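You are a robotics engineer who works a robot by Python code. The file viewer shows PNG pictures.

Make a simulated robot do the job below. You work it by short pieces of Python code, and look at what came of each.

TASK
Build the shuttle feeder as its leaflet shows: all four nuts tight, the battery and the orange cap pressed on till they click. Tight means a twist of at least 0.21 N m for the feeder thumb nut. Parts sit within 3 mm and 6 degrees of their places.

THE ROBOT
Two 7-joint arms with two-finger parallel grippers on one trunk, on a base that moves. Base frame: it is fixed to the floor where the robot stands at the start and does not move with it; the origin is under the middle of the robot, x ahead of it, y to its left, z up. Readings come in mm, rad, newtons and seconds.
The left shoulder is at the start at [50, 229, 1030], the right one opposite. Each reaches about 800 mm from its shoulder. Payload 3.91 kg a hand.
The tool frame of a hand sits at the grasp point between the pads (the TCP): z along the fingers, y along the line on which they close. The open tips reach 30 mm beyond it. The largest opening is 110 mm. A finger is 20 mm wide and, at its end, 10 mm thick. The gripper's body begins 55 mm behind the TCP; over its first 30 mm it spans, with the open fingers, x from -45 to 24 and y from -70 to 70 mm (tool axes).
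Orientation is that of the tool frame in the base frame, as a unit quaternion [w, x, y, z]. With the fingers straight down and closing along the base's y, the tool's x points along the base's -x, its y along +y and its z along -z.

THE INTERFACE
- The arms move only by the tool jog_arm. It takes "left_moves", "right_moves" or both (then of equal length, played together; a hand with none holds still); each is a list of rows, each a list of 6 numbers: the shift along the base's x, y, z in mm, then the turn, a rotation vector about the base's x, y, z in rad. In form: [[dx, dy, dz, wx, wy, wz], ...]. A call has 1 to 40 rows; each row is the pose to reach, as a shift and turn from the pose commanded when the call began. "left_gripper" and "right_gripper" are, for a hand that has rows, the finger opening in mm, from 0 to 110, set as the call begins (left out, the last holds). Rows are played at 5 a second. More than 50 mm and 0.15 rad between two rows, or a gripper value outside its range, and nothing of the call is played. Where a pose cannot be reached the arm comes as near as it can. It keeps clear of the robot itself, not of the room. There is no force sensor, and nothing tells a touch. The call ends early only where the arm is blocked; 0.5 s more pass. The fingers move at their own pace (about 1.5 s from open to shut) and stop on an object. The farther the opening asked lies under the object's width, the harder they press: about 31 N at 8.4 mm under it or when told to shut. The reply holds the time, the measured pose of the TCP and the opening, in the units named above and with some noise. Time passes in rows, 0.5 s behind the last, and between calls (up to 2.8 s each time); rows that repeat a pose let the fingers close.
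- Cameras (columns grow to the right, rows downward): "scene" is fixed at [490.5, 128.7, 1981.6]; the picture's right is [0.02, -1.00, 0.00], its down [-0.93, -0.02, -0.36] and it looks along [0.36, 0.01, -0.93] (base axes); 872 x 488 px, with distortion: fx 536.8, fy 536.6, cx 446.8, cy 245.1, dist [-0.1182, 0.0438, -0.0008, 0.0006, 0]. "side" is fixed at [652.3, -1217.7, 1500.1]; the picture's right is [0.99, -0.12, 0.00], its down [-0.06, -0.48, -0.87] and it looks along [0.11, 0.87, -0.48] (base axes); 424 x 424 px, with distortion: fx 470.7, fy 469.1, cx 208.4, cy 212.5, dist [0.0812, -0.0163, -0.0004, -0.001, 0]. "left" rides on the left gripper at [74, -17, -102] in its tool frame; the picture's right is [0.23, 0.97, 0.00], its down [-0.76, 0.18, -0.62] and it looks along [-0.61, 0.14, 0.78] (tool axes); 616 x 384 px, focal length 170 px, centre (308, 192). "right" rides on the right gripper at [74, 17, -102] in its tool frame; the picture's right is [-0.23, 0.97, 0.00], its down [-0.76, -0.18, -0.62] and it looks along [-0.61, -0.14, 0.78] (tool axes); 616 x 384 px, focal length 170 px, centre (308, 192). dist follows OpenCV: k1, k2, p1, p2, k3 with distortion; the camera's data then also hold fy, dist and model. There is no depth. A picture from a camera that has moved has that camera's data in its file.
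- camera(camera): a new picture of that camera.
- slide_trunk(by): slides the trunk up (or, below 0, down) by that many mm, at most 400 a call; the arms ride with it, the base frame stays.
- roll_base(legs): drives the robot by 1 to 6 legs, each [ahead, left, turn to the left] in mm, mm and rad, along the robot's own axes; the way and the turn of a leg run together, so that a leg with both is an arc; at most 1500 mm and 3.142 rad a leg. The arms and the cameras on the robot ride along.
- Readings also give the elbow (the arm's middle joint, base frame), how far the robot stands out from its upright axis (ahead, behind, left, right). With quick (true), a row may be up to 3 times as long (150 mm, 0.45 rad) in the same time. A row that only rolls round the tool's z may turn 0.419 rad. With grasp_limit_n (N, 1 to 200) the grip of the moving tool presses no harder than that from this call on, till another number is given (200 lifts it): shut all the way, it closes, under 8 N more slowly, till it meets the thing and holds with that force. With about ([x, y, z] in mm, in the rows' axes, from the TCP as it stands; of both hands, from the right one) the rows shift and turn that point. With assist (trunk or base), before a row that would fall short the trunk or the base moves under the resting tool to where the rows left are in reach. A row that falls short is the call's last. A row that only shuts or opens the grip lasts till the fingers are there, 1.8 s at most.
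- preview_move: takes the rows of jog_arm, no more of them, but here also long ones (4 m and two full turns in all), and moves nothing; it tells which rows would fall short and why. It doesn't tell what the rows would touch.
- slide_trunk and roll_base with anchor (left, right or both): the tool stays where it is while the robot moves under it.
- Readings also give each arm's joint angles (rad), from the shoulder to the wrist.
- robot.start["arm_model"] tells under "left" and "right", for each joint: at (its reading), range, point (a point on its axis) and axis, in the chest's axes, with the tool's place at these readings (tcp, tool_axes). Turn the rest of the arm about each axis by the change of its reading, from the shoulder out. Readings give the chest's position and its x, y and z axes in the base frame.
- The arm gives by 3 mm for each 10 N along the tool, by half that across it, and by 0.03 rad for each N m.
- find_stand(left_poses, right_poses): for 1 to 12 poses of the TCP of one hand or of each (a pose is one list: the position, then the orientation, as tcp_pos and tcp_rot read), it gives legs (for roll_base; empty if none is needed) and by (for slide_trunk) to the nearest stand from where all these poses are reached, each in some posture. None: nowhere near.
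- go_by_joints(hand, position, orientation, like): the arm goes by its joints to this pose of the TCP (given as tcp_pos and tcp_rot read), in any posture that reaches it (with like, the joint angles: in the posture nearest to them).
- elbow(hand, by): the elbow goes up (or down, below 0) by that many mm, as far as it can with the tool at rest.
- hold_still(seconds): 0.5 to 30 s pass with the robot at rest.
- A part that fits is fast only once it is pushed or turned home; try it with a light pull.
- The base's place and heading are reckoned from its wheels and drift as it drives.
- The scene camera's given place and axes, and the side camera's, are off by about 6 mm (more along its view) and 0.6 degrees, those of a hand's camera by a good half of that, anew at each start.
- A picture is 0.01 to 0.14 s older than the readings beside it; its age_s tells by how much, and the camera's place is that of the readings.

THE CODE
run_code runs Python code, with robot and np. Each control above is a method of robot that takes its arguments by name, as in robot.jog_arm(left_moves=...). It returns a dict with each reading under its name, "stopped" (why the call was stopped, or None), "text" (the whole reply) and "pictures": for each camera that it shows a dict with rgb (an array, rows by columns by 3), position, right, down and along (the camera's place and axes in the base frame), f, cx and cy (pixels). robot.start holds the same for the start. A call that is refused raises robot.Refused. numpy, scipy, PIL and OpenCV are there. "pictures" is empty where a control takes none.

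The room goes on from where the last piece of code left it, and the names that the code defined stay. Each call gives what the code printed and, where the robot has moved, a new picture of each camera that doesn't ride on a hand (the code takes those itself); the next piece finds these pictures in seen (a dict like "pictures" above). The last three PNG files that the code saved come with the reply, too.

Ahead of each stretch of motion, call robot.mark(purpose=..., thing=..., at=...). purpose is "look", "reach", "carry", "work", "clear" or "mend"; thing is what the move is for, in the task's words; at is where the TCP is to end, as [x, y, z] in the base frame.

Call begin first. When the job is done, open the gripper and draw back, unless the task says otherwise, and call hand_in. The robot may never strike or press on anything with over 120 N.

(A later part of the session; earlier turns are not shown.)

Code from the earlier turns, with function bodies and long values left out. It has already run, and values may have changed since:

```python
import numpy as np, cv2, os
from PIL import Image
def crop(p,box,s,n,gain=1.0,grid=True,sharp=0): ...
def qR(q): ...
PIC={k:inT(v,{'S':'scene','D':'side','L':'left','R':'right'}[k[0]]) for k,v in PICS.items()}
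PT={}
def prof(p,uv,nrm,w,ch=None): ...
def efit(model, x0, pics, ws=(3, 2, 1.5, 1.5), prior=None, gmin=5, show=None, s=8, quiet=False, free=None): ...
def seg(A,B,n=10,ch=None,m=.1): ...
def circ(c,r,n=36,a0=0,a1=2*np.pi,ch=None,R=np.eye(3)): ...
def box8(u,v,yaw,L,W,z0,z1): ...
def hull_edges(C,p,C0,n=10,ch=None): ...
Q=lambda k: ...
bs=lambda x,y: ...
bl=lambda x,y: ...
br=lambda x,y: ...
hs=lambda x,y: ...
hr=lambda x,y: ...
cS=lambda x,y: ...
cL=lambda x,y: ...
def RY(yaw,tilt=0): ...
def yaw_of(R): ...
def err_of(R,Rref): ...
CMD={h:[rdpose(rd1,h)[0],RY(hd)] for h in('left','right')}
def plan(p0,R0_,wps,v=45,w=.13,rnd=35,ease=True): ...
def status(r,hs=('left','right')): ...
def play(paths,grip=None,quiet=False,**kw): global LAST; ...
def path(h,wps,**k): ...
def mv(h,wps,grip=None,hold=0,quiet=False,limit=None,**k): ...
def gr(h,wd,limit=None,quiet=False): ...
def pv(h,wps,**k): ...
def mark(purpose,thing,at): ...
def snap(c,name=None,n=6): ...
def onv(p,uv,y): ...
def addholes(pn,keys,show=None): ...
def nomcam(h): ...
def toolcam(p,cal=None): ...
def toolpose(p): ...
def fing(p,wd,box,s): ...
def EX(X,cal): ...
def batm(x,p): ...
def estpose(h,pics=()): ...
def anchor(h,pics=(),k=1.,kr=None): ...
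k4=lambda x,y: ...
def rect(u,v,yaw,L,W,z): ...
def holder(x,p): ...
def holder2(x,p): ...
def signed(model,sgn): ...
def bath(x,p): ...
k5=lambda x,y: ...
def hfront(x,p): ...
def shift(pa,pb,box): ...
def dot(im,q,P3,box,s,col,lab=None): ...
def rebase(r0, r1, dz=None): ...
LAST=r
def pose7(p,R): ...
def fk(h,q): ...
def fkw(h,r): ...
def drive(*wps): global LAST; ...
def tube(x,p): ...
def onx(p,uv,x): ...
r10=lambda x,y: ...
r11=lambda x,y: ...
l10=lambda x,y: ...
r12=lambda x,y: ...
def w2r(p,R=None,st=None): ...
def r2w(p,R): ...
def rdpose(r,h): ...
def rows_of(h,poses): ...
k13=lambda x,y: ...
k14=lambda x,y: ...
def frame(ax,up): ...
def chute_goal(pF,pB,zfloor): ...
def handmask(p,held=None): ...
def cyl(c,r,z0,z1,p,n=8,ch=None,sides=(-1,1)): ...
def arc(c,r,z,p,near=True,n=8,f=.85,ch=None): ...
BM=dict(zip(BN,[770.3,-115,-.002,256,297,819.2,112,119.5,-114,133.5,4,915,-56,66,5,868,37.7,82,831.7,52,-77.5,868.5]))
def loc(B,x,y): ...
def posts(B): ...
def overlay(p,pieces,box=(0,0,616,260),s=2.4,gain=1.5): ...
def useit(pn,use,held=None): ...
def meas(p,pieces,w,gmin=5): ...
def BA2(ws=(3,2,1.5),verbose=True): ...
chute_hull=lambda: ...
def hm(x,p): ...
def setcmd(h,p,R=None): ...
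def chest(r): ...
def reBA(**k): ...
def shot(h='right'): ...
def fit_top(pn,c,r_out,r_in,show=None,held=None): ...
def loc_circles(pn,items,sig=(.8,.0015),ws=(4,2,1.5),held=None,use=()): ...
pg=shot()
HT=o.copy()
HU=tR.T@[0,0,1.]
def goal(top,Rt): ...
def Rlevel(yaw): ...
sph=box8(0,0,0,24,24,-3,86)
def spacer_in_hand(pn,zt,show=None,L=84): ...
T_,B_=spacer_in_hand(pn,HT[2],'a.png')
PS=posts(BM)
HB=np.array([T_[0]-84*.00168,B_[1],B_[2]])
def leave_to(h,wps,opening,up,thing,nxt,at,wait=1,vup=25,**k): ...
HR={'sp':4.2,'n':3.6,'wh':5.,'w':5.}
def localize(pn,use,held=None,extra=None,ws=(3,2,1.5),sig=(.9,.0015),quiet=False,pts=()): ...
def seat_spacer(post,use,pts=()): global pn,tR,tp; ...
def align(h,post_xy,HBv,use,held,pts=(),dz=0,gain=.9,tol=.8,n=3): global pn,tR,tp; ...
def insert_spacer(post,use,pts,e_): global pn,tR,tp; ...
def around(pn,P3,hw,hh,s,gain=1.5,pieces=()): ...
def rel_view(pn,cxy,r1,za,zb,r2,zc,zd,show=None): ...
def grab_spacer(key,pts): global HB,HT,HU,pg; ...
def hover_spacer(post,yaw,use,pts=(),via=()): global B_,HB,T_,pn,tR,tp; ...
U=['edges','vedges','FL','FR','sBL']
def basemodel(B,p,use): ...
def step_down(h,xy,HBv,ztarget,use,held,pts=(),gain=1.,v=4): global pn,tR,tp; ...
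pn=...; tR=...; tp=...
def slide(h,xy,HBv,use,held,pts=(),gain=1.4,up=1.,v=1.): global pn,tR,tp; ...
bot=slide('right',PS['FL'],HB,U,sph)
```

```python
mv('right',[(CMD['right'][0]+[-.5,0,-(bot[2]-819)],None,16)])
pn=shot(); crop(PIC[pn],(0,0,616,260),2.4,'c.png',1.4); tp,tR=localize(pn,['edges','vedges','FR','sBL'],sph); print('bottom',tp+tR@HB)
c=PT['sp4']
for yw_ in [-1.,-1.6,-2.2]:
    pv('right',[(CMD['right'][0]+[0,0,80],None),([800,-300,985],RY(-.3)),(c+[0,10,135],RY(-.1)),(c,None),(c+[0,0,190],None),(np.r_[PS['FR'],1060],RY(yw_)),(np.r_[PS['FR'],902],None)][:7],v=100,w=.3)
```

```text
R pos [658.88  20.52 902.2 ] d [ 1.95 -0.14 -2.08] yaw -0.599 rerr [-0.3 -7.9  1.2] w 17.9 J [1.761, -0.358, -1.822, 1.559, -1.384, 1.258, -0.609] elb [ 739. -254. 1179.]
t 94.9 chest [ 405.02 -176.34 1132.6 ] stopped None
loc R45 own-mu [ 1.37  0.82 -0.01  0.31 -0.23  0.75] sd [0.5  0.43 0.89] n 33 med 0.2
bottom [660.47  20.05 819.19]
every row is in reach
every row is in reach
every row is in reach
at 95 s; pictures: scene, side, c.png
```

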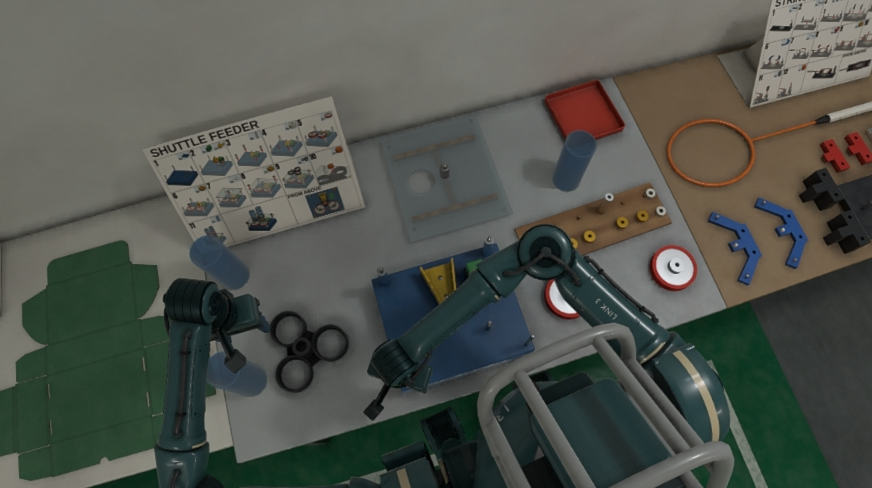

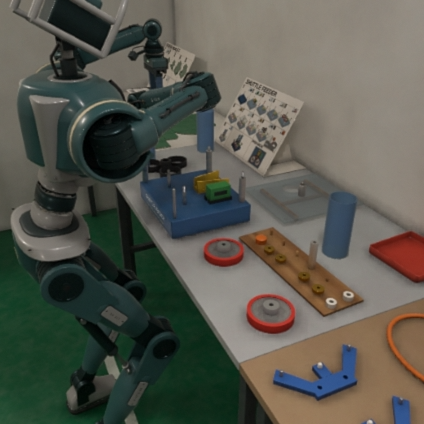

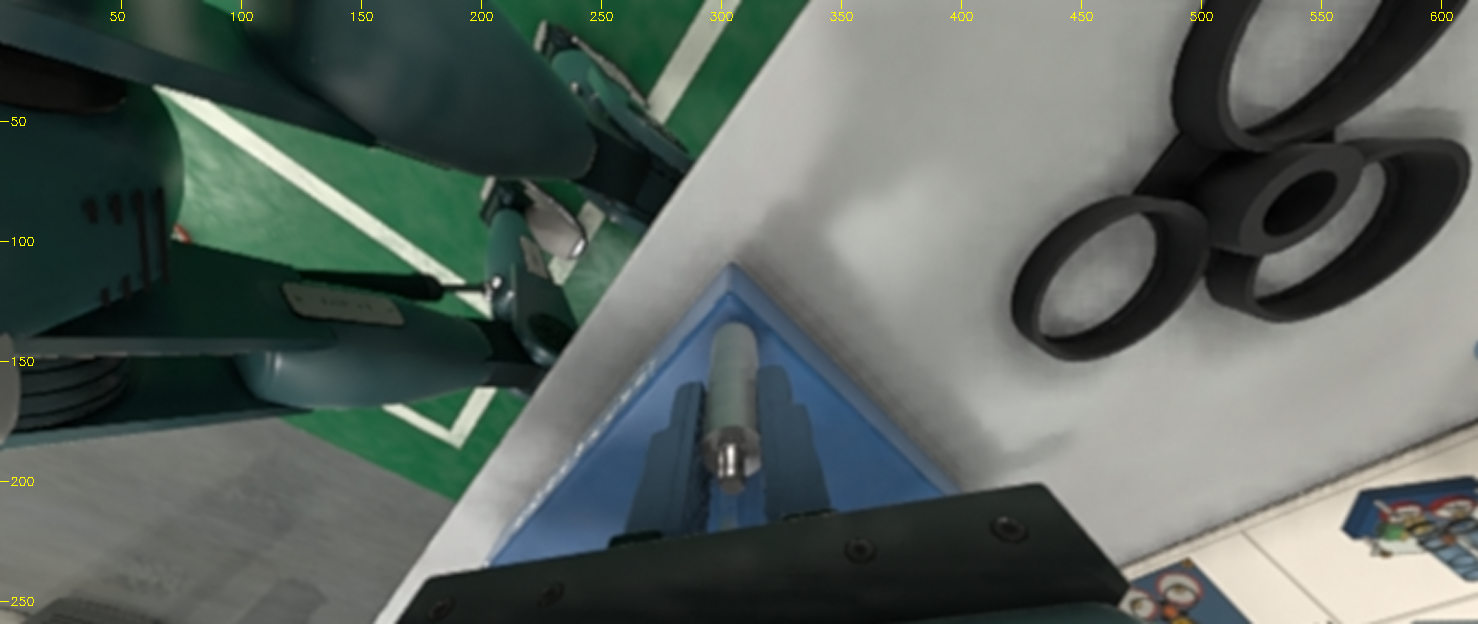

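```python
c=PT['sp4']
leave_to('right',[([800,-300,985],RY(-.4)),(c+[0,10,135],RY(-.15)),(c+[0,0,40],None,30),(c+[-1,1,2],None,18)],38,80,'spacer','spacer',c,rnd=45)
grab_spacer('sp4',['n2','n3','n4'])
U=['edges','FR']
hover_spacer('FR',-1.9,U)
```

```text
R pos [ 919.73 -551.14  845.4 ] d [-0.94 -0.63 -1.57] yaw -0.152 rerr [ 5.8 -1.4 -1.7] w 38.0 J [1.6, 1.068, -1.927, 1.442, -1.508, 1.243, -2.562] elb [ 657. -650. 1131.]
t 100.5 chest [ 404.83 -176.28 1132.2 ] stopped None
loc R46 own-mu [-0.21 -0.24  0.23 -0.35  0.24  0.4 ] sd [0.3  0.27 0.33] n 38 med 0.37
fit [921.511, -551.387, 9.93, 4.219] sd [0.07 0.07 0.06 0.08] n 51 med px 0.13
in tool [-1.39  0.43  1.09] tcp [ 920.07 -551.61  846.05]
R pos [ 919.7  -551.23  845.4 ] d [-0.98 -0.72 -1.57] yaw -0.152 rerr [ 3.9 -0.9 -1.7] w 18.7 J [1.6, 1.068, -1.927, 1.442, -1.508, 1.243, -2.562] elb [ 657. -650. 1131.]
t 101.3 chest [ 404.86 -176.18 1132.2 ] stopped None
R pos [ 658.33 -247.08 1024.5 ] d [-0.05 -0.94 -0.58] yaw -1.900 rerr [ 1.8  2.4 -0.2] w 18.7 J [2.208, 0.567, -1.794, 2.405, -1.098, 1.283, 0.534] elb [ 700. -536. 1295.]
t 106.6 chest [ 403.84 -175.44 1132.  ] stopped None
loc R47 own-mu [ 1.89  0.97 -0.32  0.46 -0.99 -0.82] sd [0.64 0.51 0.59] n 52 med 0.1
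fit [-2.395, -0.28, -3.784, -0.823, 9.902] sd [0.13 0.13 0.26 0.12 0.11] n 55 med px 0.16
bottom [ 659.55 -247.99  938.91] [ 1.85 -0.6 ] top [ 2.5 -0.9]
at 107 s; pictures: scene, side, a.png
```

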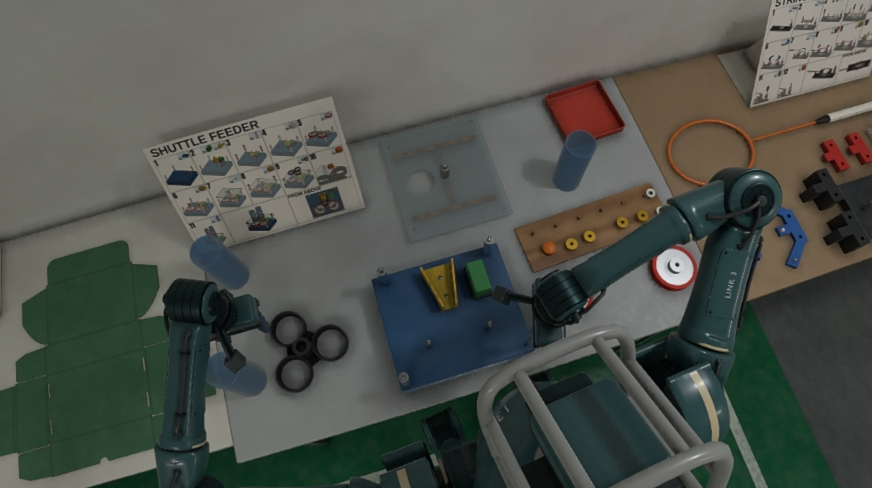

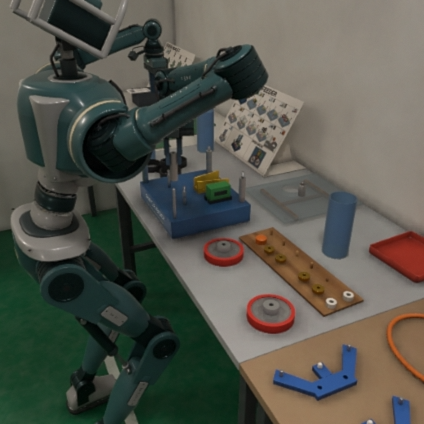

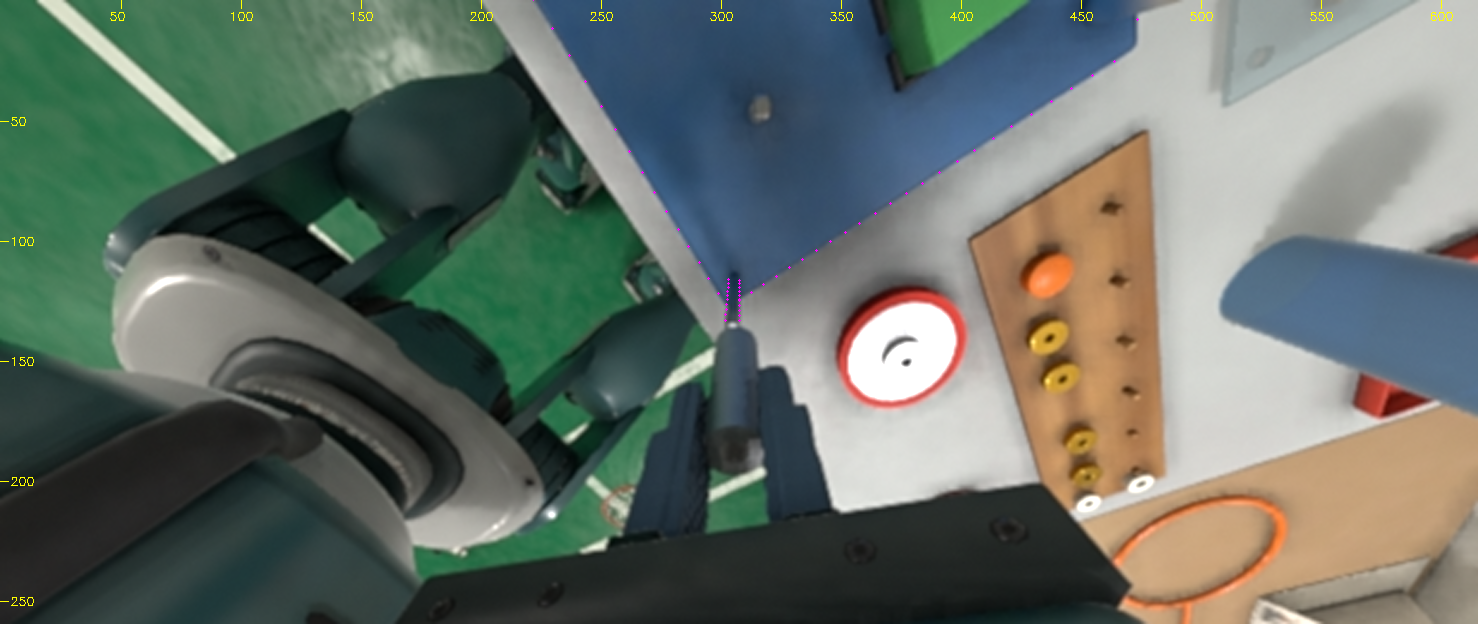

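```python
Sx=snap('scene','S47',12); snap('side','D47',16)
for b_ in [(366,272,380,300),(395,380,440,398),(420,255,460,315),(560,225,640,255)]: print(b_,shift(PIC['S20'],Sx,b_))
for b_ in [(160,215,200,242),(230,200,256,225)]: print(b_,shift(PIC['D20'],PIC['D47'],b_))
rel_view('D47',PS['FR'],3.75,830,905,10,942,985,'b.png')
addholes(pn,['wh1','n1','n2','w1'])
useit(pn,['edges','FR'],sph); useit('R29',['edges','BR','pB'],sph); addholes('R29',['wh1','wh2','n1','n2'])
reBA(ws=(2,1.5),verbose=False); PS=posts(BM)
print({k:np.round(PIC[k]['own']*[1,1,1,1e3,1e3,1e3],1).tolist() for k in ['R20','L20','R23','R29',pn]})
dz=np.clip((T_[0]-B_[0]-84*HU[0]-1.5)/.366,-2,2)*.7; HB=np.array([T_[0]-.726*dz-84*HU[0],B_[1],B_[2]+dz]); print(dz,HB)
tp,tR=toolpose(PIC[pn]); bot=tp+tR@HB; print(bot,bot[:2]-PS['FR'])
```

```text
(366, 272, 380, 300) (array([ 0.04, -0.11], dtype=float32), 0.975)
(395, 380, 440, 398) (array([0.98, 0.49], dtype=float32), 0.684)
(420, 255, 460, 315) (array([ 0.12, -0.07], dtype=float32), 0.917)
Traceback (most recent call last):
  File "code71", line 3, in <module>
    for b_ in [(366,272,380,300),(395,380,440,398),(420,255,460,315),(560,225,640,255)]: print(b_,shift(PIC['S20'],Sx,b_))
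                                                                                                  ~~~~~^^^^^^^^^^^^^^^^^^
  File "code23", line 7, in shift
    M=np.float32([[1,0,box[0]],[0,1,box[1]]]); cc,M=cv2.findTransformECC(A,B,M,cv2.MOTION_TRANSLATION,(3,100,1e-6),None,1)
                                                    ~~~~~~~~~~~~~~~~~~~~^^^^^^^^^^^^^^^^^^^^^^^^^^^^^^^^^^^^^^^^^^^^^^^^^^
cv2.error: OpenCV(4.12.0) /io/opencv/modules/video/src/ecc.cpp:589: error: (-7:Iterations do not converge) The algorithm stopped before its convergence. The correlation is going to be minimized. Images may be uncorrelated or non-overlapped in function 'findTransformECC'
at 107 s; pictures: none, as the robot has not moved
```

```python
for b_ in [(160,222,200,242),(230,205,256,225)]: print(b_,shift(PIC['D20'],PIC['D47'],b_))
rel_view('D47',PS['FR'],3.75,830,905,10,942,985,'b.png')
addholes(pn,['wh1','n1','n2','w1'])
useit(pn,['edges','FR'],sph); useit('R29',['edges','BR','pB'],sph); addholes('R29',['wh1','wh2','n1','n2'])
reBA(ws=(2,1.5),verbose=False); PS=posts(BM)
print({k:np.round(PIC[k]['own']*[1,1,1,1e3,1e3,1e3],1).tolist() for k in ['R20','L20','R23','R29',pn]})
dz=np.clip((T_[0]-B_[0]-84*HU[0]-1.5)/.366,-2,2)*.7; HB=np.array([T_[0]-.726*dz*-1*-1-84*HU[0],B_[1],B_[2]+dz]); print(dz,HB,HU)
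tp,tR=toolpose(PIC[pn]); bot=tp+tR@HB; print(bot,bot[:2]-PS['FR'])
```

```text
(160, 222, 200, 242) (array([1.04, 1.22], dtype=float32), 0.944)
(230, 205, 256, 225) (array([0.16, 0.05], dtype=float32), 0.988)
fit [-0.273, 3.85, -1.61, 11.037] sd [0.19 0.18 0.2  0.2 ] n 56 med px 0.08
lat dir [-0.94  0.35] rel -1.3373069836094449
scene [-8.9   0.88  7.38  2.14 -5.28 -6.46] [2.24 2.97 1.23 2.44 1.8  1.16]
side [ 0.35  4.89  1.89  0.86 -2.98  0.46] [2.85 3.57 2.15 2.5  2.   2.41]
left [ 1.   -2.96  0.12  5.15 -0.27  4.15] [0.23 0.25 0.43 1.17 1.02 1.02]
right [ 1.52 -0.43  0.79  5.51 -4.04  2.52] [0.22 0.23 0.41 0.97 1.02 0.92]
stand {0: array([ 0.57,  1.64, -1.91]), 1: array([0., 0., 0.]), 2: array([0.43, 0.41, 0.89]), 3: array([-0.16,  0.78,  3.72]), 4: array([-0.42,  0.96,  5.8 ]), 5: array([ 0.97,  1.2 , -2.5 ])}
{'u': 770.774, 'v': -113.956, 'yaw': -0.003, 'L': 258.326, 'W': 298.939, 'z': 818.921, 'bx': 112.97, 'by': 120.105, 'fx': -112.901, 'fy': 133.769, 'pr': 3.749, 'pz': 915.0, 'ax': -55.092, 'ay': 65.786, 'ar': 4.928, 'az': 868.0, 'p1': 37.866, 'p2': 81.946, 'pinz': 832.461, 'bu': 52.565, 'bv': -77.8, 'bz': 870.89}
{'BL': array([884.11,   5.81]), 'BR': array([ 883.38, -234.4 ]), 'FL': array([658.28,  20.15]), 'FR': array([ 657.47, -247.38]), 'AL': array([715.88, -48.  ]), 'AR': array([ 715.48, -179.58]), 'pF': array([ 808.64, -114.07]), 'pB': array([ 852.72, -114.2 ])}
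{'R20': [-0.2, -0.8, -0.3, 0.8, -0.6, -0.2], 'L20': [-0.2, -1.1, 0.0, -1.4, 0.2, 0.7], 'R23': [0.1, 0.6, 0.7, -0.7, 1.0, 0.2], 'R29': [-0.2, 0.8, -0.6, 1.7, 0.1, 0.3], 'R47': [0.5, 0.4, -0.1, 0.6, -0.4, -1.3]}
-0.05813437032181969 [-2.27 -0.82 85.03] [-0.  0. -1.]
[ 659.17 -248.1   939.17] [ 1.7  -0.72]
at 107 s; pictures: b.png
```

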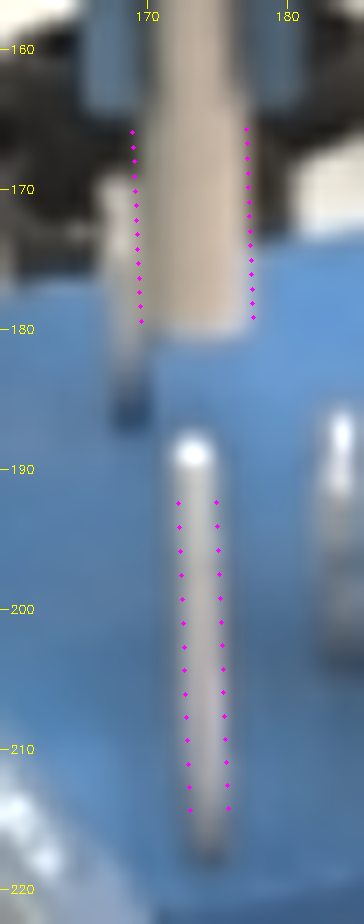

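```python
K=['wh1','n1','n2']
bot=step_down('right',PS['FR'],HB,921,U,sph,K)
if np.linalg.norm(bot[:2]-PS['FR'])>1.: bot=step_down('right',PS['FR'],HB,917.5,U,sph,K,gain=.85,v=2.5)
bot=step_down('right',PS['FR'],HB,912,U,sph,K,gain=.8,v=2.5)
```

```text
R pos [ 658.03 -245.25 1005.5 ] d [ 1.2  -0.46 -1.42] yaw -1.901 rerr [ 1.8  2.4 -0.2] w 18.7 J [2.173, 0.545, -1.833, 2.423, -1.166, 1.246, 0.569] elb [ 706. -532. 1282.]
t 108.3 chest [ 403.88 -175.34 1132.  ] stopped None
loc R48 own-mu [ 1.56  0.5  -0.14 -0.19 -0.81 -0.36] sd [0.57 0.37 0.49] n 74 med 0.1
bottom [ 658.58 -246.83  920.75] [1.11 0.56] tcp-cmd [ 3.43 -0.15 -1.14]
R pos [ 657.99 -245.03 1002.4 ] d [ 2.11  0.23 -1.27] yaw -1.901 rerr [ 1.8  2.4 -0.2] w 18.7 J [2.168, 0.539, -1.838, 2.428, -1.176, 1.239, 0.578] elb [ 708. -529. 1284.]
t 109.1 chest [ 403.84 -175.44 1132.  ] stopped None
loc R49 own-mu [ 0.55  0.52 -0.4  -0.29 -0.48 -0.54] sd [0.47 0.37 0.5 ] n 74 med 0.15
bottom [ 656.96 -246.75  917.81] [-0.51  0.64] tcp-cmd [ 2.79  0.37 -0.83]
R pos [ 656.29 -245.42  996.2 ] d [-0.01  0.35 -1.66] yaw -1.901 rerr [ 1.8  2.4 -0.2] w 18.7 J [2.171, 0.532, -1.868, 2.436, -1.197, 1.213, 0.585] elb [ 712. -526. 1284.]
t 110.4 chest [ 404.08 -176.35 1133.5 ] stopped None
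loc R50 own-mu [ 1.69 -0.29 -0.11 -0.49 -0.92 -0.97] sd [0.59 0.38 0.61] n 73 med 0.15
bottom [ 656.92 -247.5   911.59] [-0.55 -0.11] tcp-cmd [ 2.29  0.2  -1.24]
at 110 s; pictures: scene, side
```

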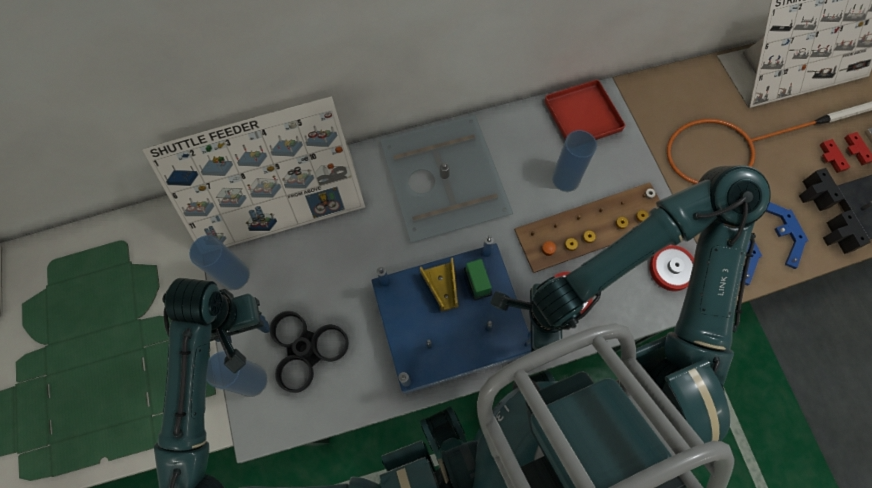

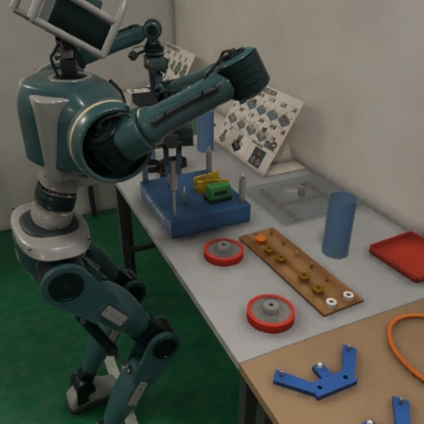

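```python
z0=rdpose(LAST,'right')[0][2]-CMD['right'][0][2]
mv('right',[(CMD['right'][0]+[.2,0,-6],None,4)])
if rdpose(LAST,'right')[0][2]-CMD['right'][0][2]-z0<2.5:
    mv('right',[(CMD['right'][0]+[0,0,-(bot[2]-6-819)],None,16)])
    pn=shot(); crop(PIC[pn],(0,0,616,260),2.4,'c.png',1.4); tp,tR=localize(pn,U,sph); print('bottom',tp+tR@HB)
c=PT['w2']
efit(lambda x,p:[circ([x[0],x[1],x[2]],x[3],24),circ([x[0],x[1],x[2]],x[4],16)],[*c,12,5],[Q('R1'),Q('R10'),Q('R11'),Q('R12'),Q('S0'),Q('D0')],show='a.png')
```

```text
R pos [ 655.19 -246.54  989.3 ] d [-1.3  -0.77 -2.56] yaw -1.901 rerr [ 1.8  2.4 -0.2] w 18.7 J [2.159, 0.529, -1.881, 2.445, -1.223, 1.201, 0.597] elb [ 714. -523. 1282.]
t 111.2 chest [ 404.27 -176.41 1133.4 ] stopped None
R pos [ 657.26 -244.69  904.2 ] d [ 0.77  1.08 -1.07] yaw -1.899 rerr [-3.6 -4.8  1.2] w 18.7 J [1.981, 0.419, -2.093, 2.447, -1.585, 1.072, 0.761] elb [ 747. -493. 1238.]
t 113.1 chest [ 404.55 -176.82 1131.8 ] stopped None
loc R51 own-mu [ 1.34 -0.2  -0.13 -0.21 -0.11  0.34] sd [0.43 0.47 0.85] n 32 med 0.07
bottom [ 657.4  -247.64  818.91]
fit [873.106, -694.831, 776.826, 12.212, 4.245] sd [0.08 0.12 0.13 0.08 0.1 ] n 238 med px 0.09
at 113 s; pictures: scene, side, c.png, a.png
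```

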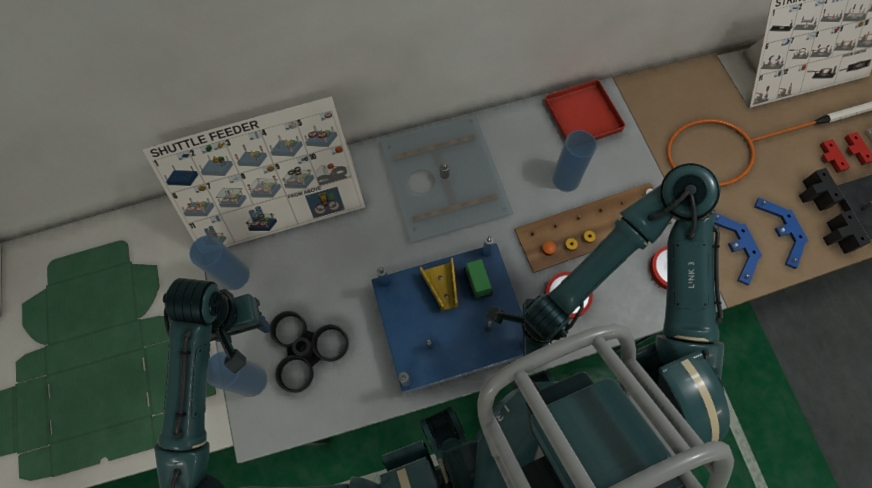

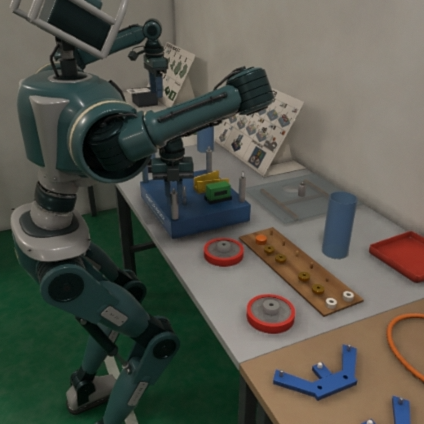

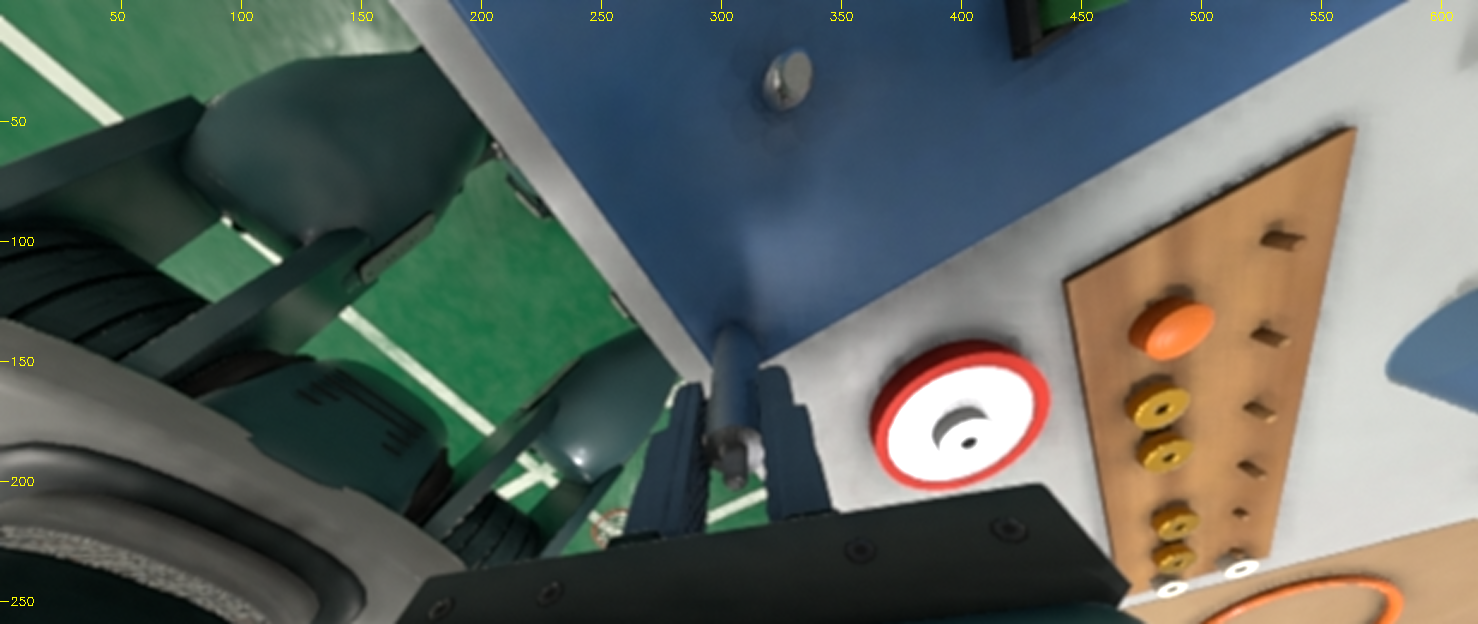

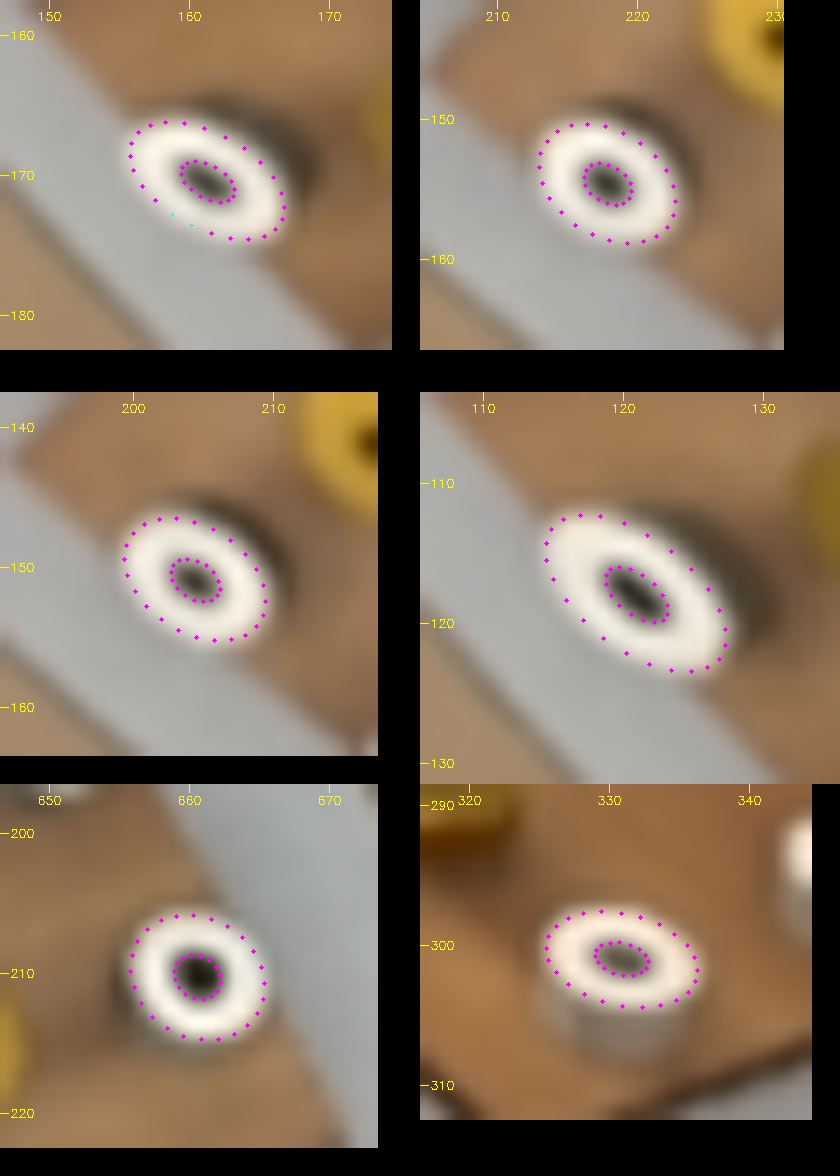

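```python
HR['w']=4.9
PT['w2']=np.array([873.3,-694.9,776.8]); c=PT['w2']
leave_to('right',[([760,-480,960],RY(-1.6)),(c+[0,0,110],RY(-1.45)),(c+[0,0,50],None,25),(c+[0,0,22],None,10)],40,80,'spacer','bush',c+[0,0,21],rnd=45)
pn=shot(); localize(pn,[],pts=['w1','n4','n3'],ws=(5,3,1.5)); x,o=fit_top(pn,c,12,5.2,'a.png')
crop(PIC[pn],(0,0,616,260),2.4,'b.png',1.2)
```

```text
R pos [ 873.87 -695.72  798.2 ] d [ 0.57 -0.82 -0.6 ] yaw -1.449 rerr [-0.3 -2.8  1.1] w 40.3 J [1.602, 1.239, -2.124, 1.236, -1.372, 1.082, -1.679] elb [ 605. -682. 1122.]
t 118.3 chest [ 404.3  -176.32 1131.8 ] stopped None
loc R52 own-mu [-1.47 -0.6  -0.23  0.03  0.36  0.88] sd [0.29 0.39 0.57] n 18 med 0.61
fit [872.313, -695.419, 12.239, 5.195] sd [0.06 0.07 0.07 0.06] n 52 med px 0.09
in tool [ 0.96 -0.24 21.84] tcp [ 872.61 -696.3   798.64]
at 118 s; pictures: scene, side, a.png, b.png
```

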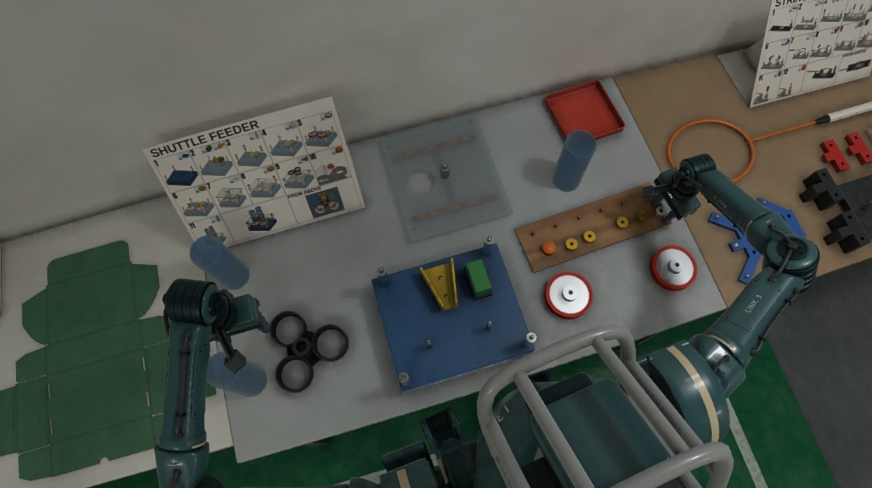

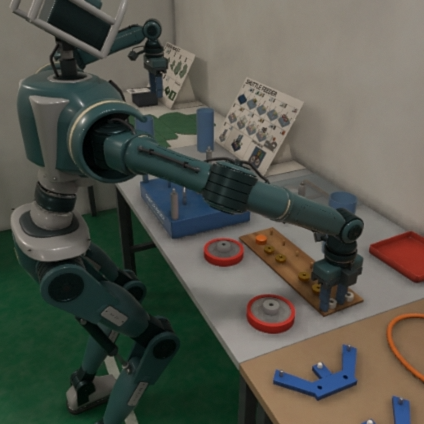

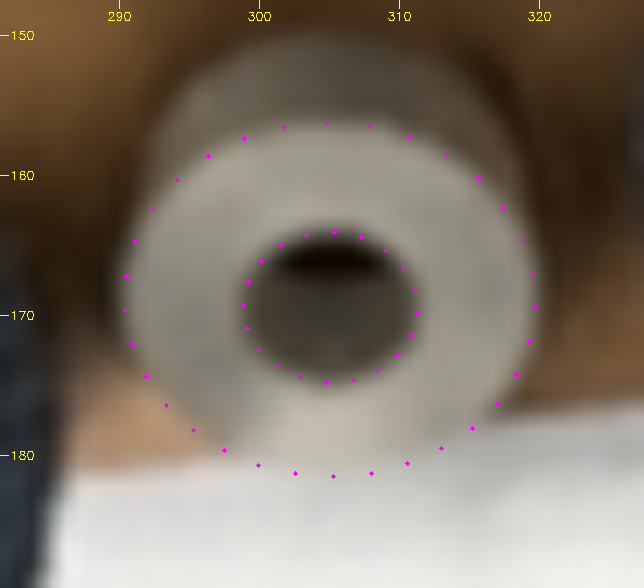

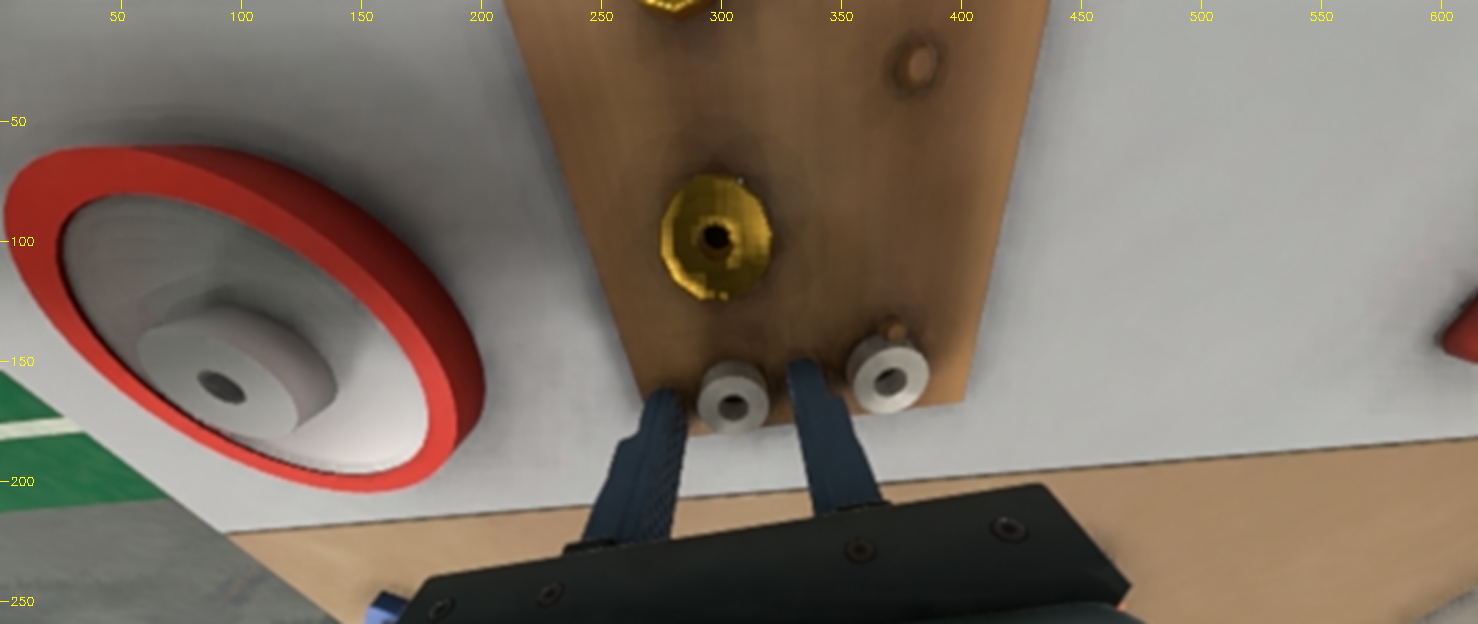

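```python
HR['w']=5.25
def close_and_measure(key,r_out,r_in,pts,dxyz=(0,0,0),h='right',limit=None):
    global HT,HU,pg
    if np.any(dxyz): play({h:[(CMD[h][0]+dxyz,CMD[h][1])]*5},{h:0},**({} if limit is None else {'grasp_limit_n':limit}))
    else: gr(h,0,limit)
    pg=shot(h); localize(pg,[],pts=pts,ws=(4,2,1.5)); q=Q(pg); q.pop('mask',None); c=PT[key]
    x=efit(lambda x,p:[circ([x[0],x[1],c[2]],x[2],20),arc(x[:2],x[3],c[2],p,False,8,.3)],[c[0],c[1],r_in,r_out],[q],ws=(4,2.5,1.5),prior=[9,9,.3,.3])
    tp,tR=toolpose(PIC[pg]); HT=tR.T@(np.r_[x[:2],c[2]]-tp); HU=tR.T@[0,0,1.]; HU[1]=0; print('in hand',HT,HU*1e3)
def recheck(pn,r_in,show=None):
    tq=toolcam(PIC[pn]); tq.pop('mask',None)
    x=efit(lambda x,p:[circ([x[0],x[1],HT[2]],x[2],20)],[HT[0],HT[1],r_in],[tq],ws=(3,2,1.5),prior=[3,3,.3],quiet=True,show=show); print('in-hand change',x[:2]-HT[:2],x[2]); return np.r_[x[:2],HT[2]]
close_and_measure('w2',12,5.25,['w1','wh2'],(0,0,-2))
HB=HT-14*HU; bh_=box8(0,0,0,28,28,17,36)
Rt=Rlevel(-1.45); g_=np.r_[PS['AL'],819]-Rt@HB; mark('carry','bush',g_); p0=CMD['right'][0]
mv('right',[(p0+[0,0,30],None,20),(p0+[0,10,175],None),(g_+[0,0,125],Rt),(g_+[0,0,95],None,14),(g_+[0,0,80],None,7)],rnd=45)
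pn=shot(); U=['edges','AL','AR','sFR','sFL','sBR','pF','pB']; tp,tR=localize(pn,U,bh_); recheck(pn,5.25); bot=tp+tR@HB; print(bot,bot[:2]-PS['AL'])
Image.fromarray(overlay(Q(pn),basemodel(BM,Q(pn),U))).save('a.png')
```

```text
R pos [ 873.04 -694.71  797.6 ] d [-0.26  0.19  0.8 ] yaw -1.449 rerr [0.  0.  1.1] w 22.9 J [1.602, 1.237, -2.124, 1.236, -1.372, 1.082, -1.677] elb [ 609. -680. 1126.]
t 119.4 chest [ 404.23 -176.19 1131.7 ] stopped None
loc R53 own-mu [-0.07 -0.76 -0.34 -0.3  -0.71 -0.59] sd [0.33 0.26 0.24] n 20 med 0.14
fit [873.613, -694.851, 5.14, 11.902] sd [0.12 0.1  0.08 0.16] n 28 med px 0.13
in hand [ 0.58 -0.05 20.59] [   -1.82     0.   -1000.  ]
R pos [716.36 -46.87 930.6 ] d [ 0.36  1.66 -2.99] yaw -1.449 rerr [ 1.5 -2.6  1.1] w 22.9 J [1.82, -0.089, -1.815, 1.712, -1.353, 1.279, 0.115] elb [ 766. -333. 1204.]
t 124.7 chest [ 404.62 -176.63 1132.1 ] stopped None
loc R54 own-mu [ 0.73 -2.02  0.68  5.09 -0.79  0.76] sd [0.35 0.4  0.32] n 97 med 0.21
in-hand change [ 0.25 -0.06] 5.155756687959856
[718.19 -47.66 896.61] [2.3  0.34]
at 125 s; pictures: scene, side, a.png
```

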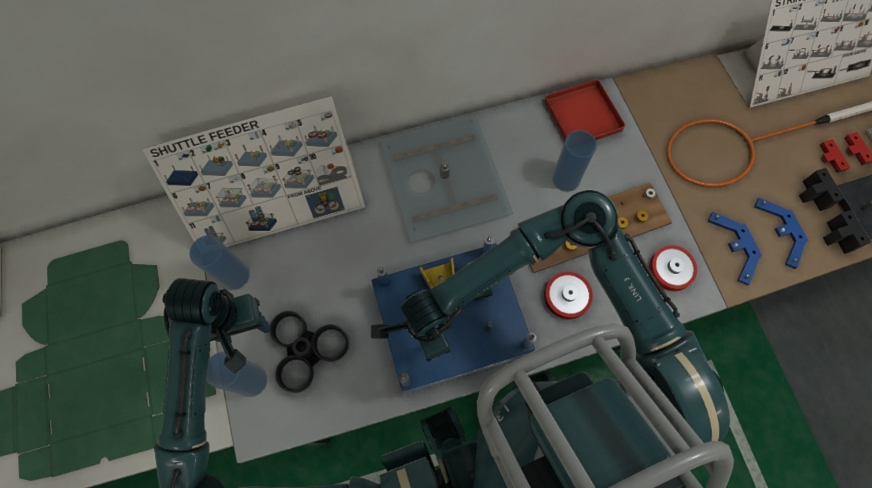

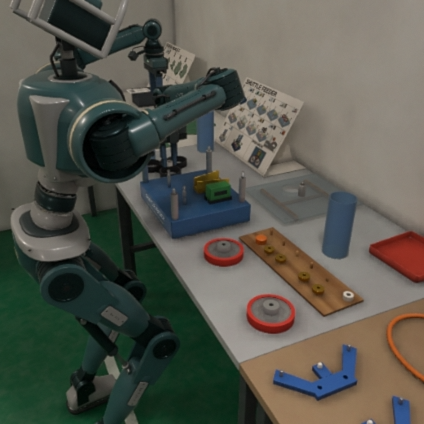

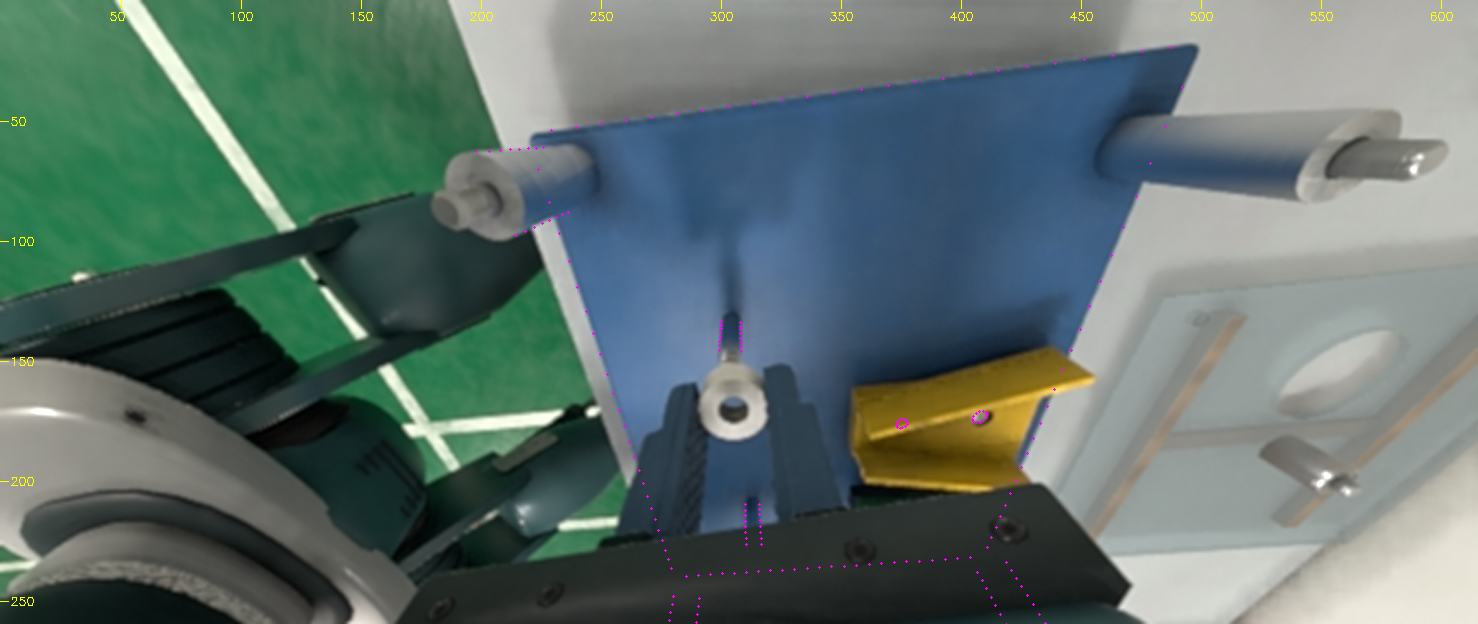

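```python
U=['edges','AL','AR','pB']; tp,tR=localize(pn,U,bh_); bot=tp+tR@HB; print(bot,bot[:2]-PS['AL'])
q=Q(pn); Image.fromarray(overlay(q,basemodel(BM,q,U)+[arc(PS['AL'],5,819,q,True,6)],(280,115,335,185),12)).save('a.png')
HT=recheck(pn,5.2); HB=HT-14*HU
bot=step_down('right',PS['AL'],HB,882,U,bh_)
```

```text
loc R54 own-mu [ 0.87 -0.6   0.16 -0.54 -0.79 -0.92] sd [0.37 0.32 0.28] n 76 med 0.11
[718.2  -46.99 896.51] [2.32 1.01]
in-hand change [ 0.25 -0.06] 5.152972623888484
R pos [714.86 -49.22 918.1 ] d [ 1.08  0.57 -0.98] yaw -1.449 rerr [ 1.5 -2.6  1.1] w 22.9 J [1.803, -0.094, -1.838, 1.723, -1.377, 1.257, 0.133] elb [ 764. -332. 1196.]
t 126.1 chest [ 404.55 -176.5  1132.1 ] stopped None
loc R55 own-mu [-0.18  0.33  0.19 -0.22 -0.58 -1.32] sd [0.34 0.29 0.27] n 67 med 0.15
bottom [714.69 -48.02 883.63] [-1.19 -0.02] tcp-cmd [ 1.06  1.   -0.86]
at 126 s; pictures: scene, side, a.png
```

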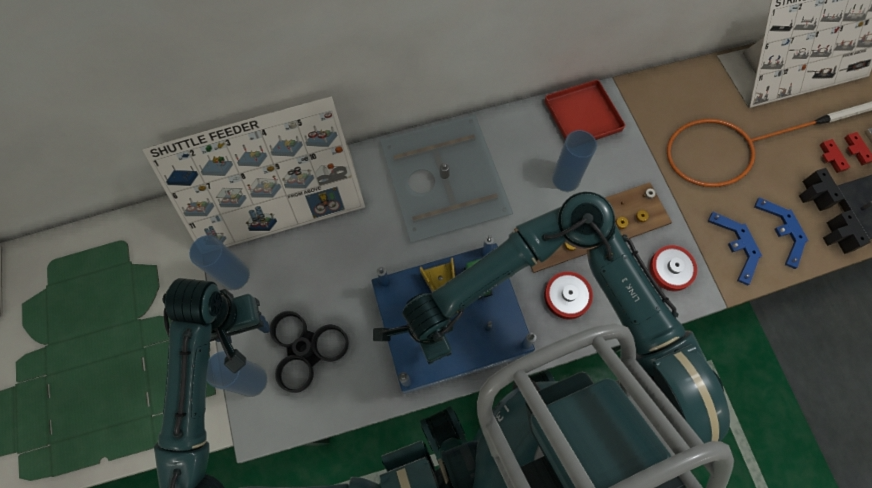

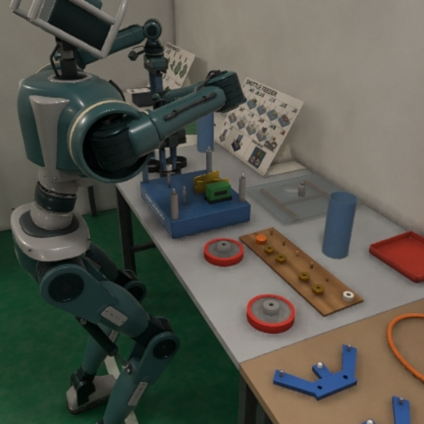

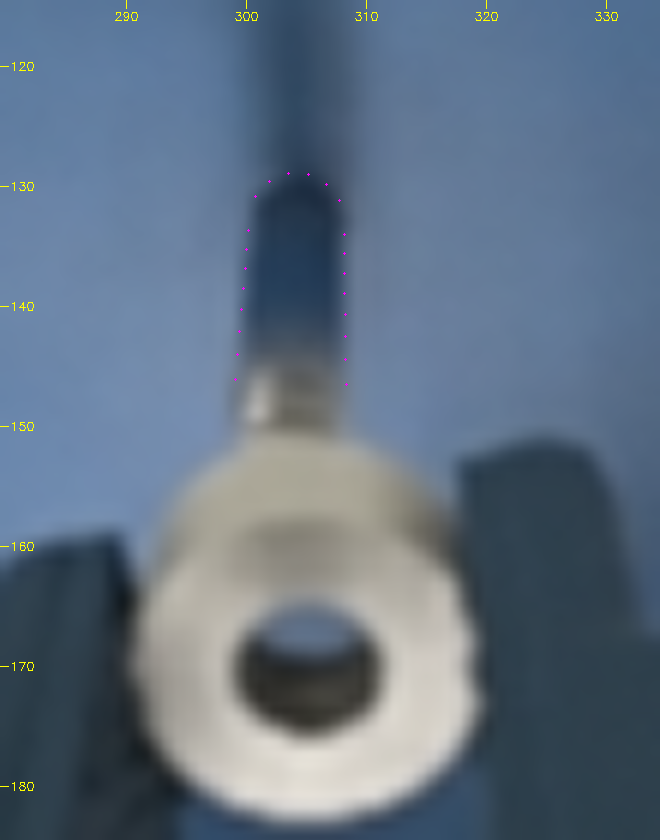

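```python
def feed(h,xy,HBv,levels,use,held,pts=(),gain=.8):
    for z in levels:
        bot=step_down(h,xy,HBv,z,use,held,pts,gain=gain,v=3)
        if bot[2]-z>2.2: print('blocked at',bot[2]); return False,bot
    return True,bot
ok,bot=feed('right',PS['AL'],HB,[873.5,863],U,bh_)
if ok:
    mv('right',[(CMD['right'][0]+[0,0,-(bot[2]-819.5)],None,12)])
    pn=shot(); tp,tR=localize(pn,['edges','pB'],bh_); print('bottom',tp+tR@HB)
crop(PIC[pn],(200,90,420,240),5,'a.png',1.4)
```

```text
R pos [717.01 -50.02 907.8 ] d [ 2.29 -0.26 -1.16] yaw -1.449 rerr [ 3.1 -1.3  1.1] w 22.9 J [1.796, -0.098, -1.868, 1.719, -1.386, 1.227, 0.127] elb [ 767. -332. 1195.]
t 127.7 chest [ 404.58 -176.41 1132.3 ] stopped None
loc R56 own-mu [ 0.63  0.59  0.16 -0.35 -0.66 -0.61] sd [0.37 0.28 0.26] n 60 med 0.15
bottom [717.22 -48.83 873.39] [ 1.34 -0.83] tcp-cmd [ 2.67  0.1  -0.97]
R pos [714.58 -49.76 897.7 ] d [ 0.92 -0.65 -0.86] yaw -1.449 rerr [ 3.1 -1.3  1.1] w 22.9 J [1.778, -0.108, -1.887, 1.716, -1.407, 1.21, 0.138] elb [ 766. -329. 1186.]
t 129.1 chest [ 404.58 -176.41 1132.3 ] stopped None
loc R57 own-mu [ 1.49  0.38 -0.49  0.34 -0.7  -2.2 ] sd [0.43 0.26 0.25] n 55 med 0.11
bottom [715.81 -48.02 862.24] [-0.07 -0.02] tcp-cmd [ 2.3   0.21 -1.73]
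R pos [715.65 -50.   855.8 ] d [ 2.   -0.9  -0.02] yaw -1.451 rerr [ 7.2 -3.1 -0.6] w 22.9 J [1.707, -0.131, -1.962, 1.689, -1.482, 1.147, 0.154] elb [ 767. -320. 1167.]
t 130.4 chest [ 403.   -176.42 1131.9 ] stopped None
loc R58 own-mu [-0.13  0.3  -0.83  0.62  0.2   0.3 ] sd [0.36 0.22 0.21] n 36 med 0.06
bottom [715.48 -48.01 820.79]
at 130 s; pictures: scene, side, a.png
```

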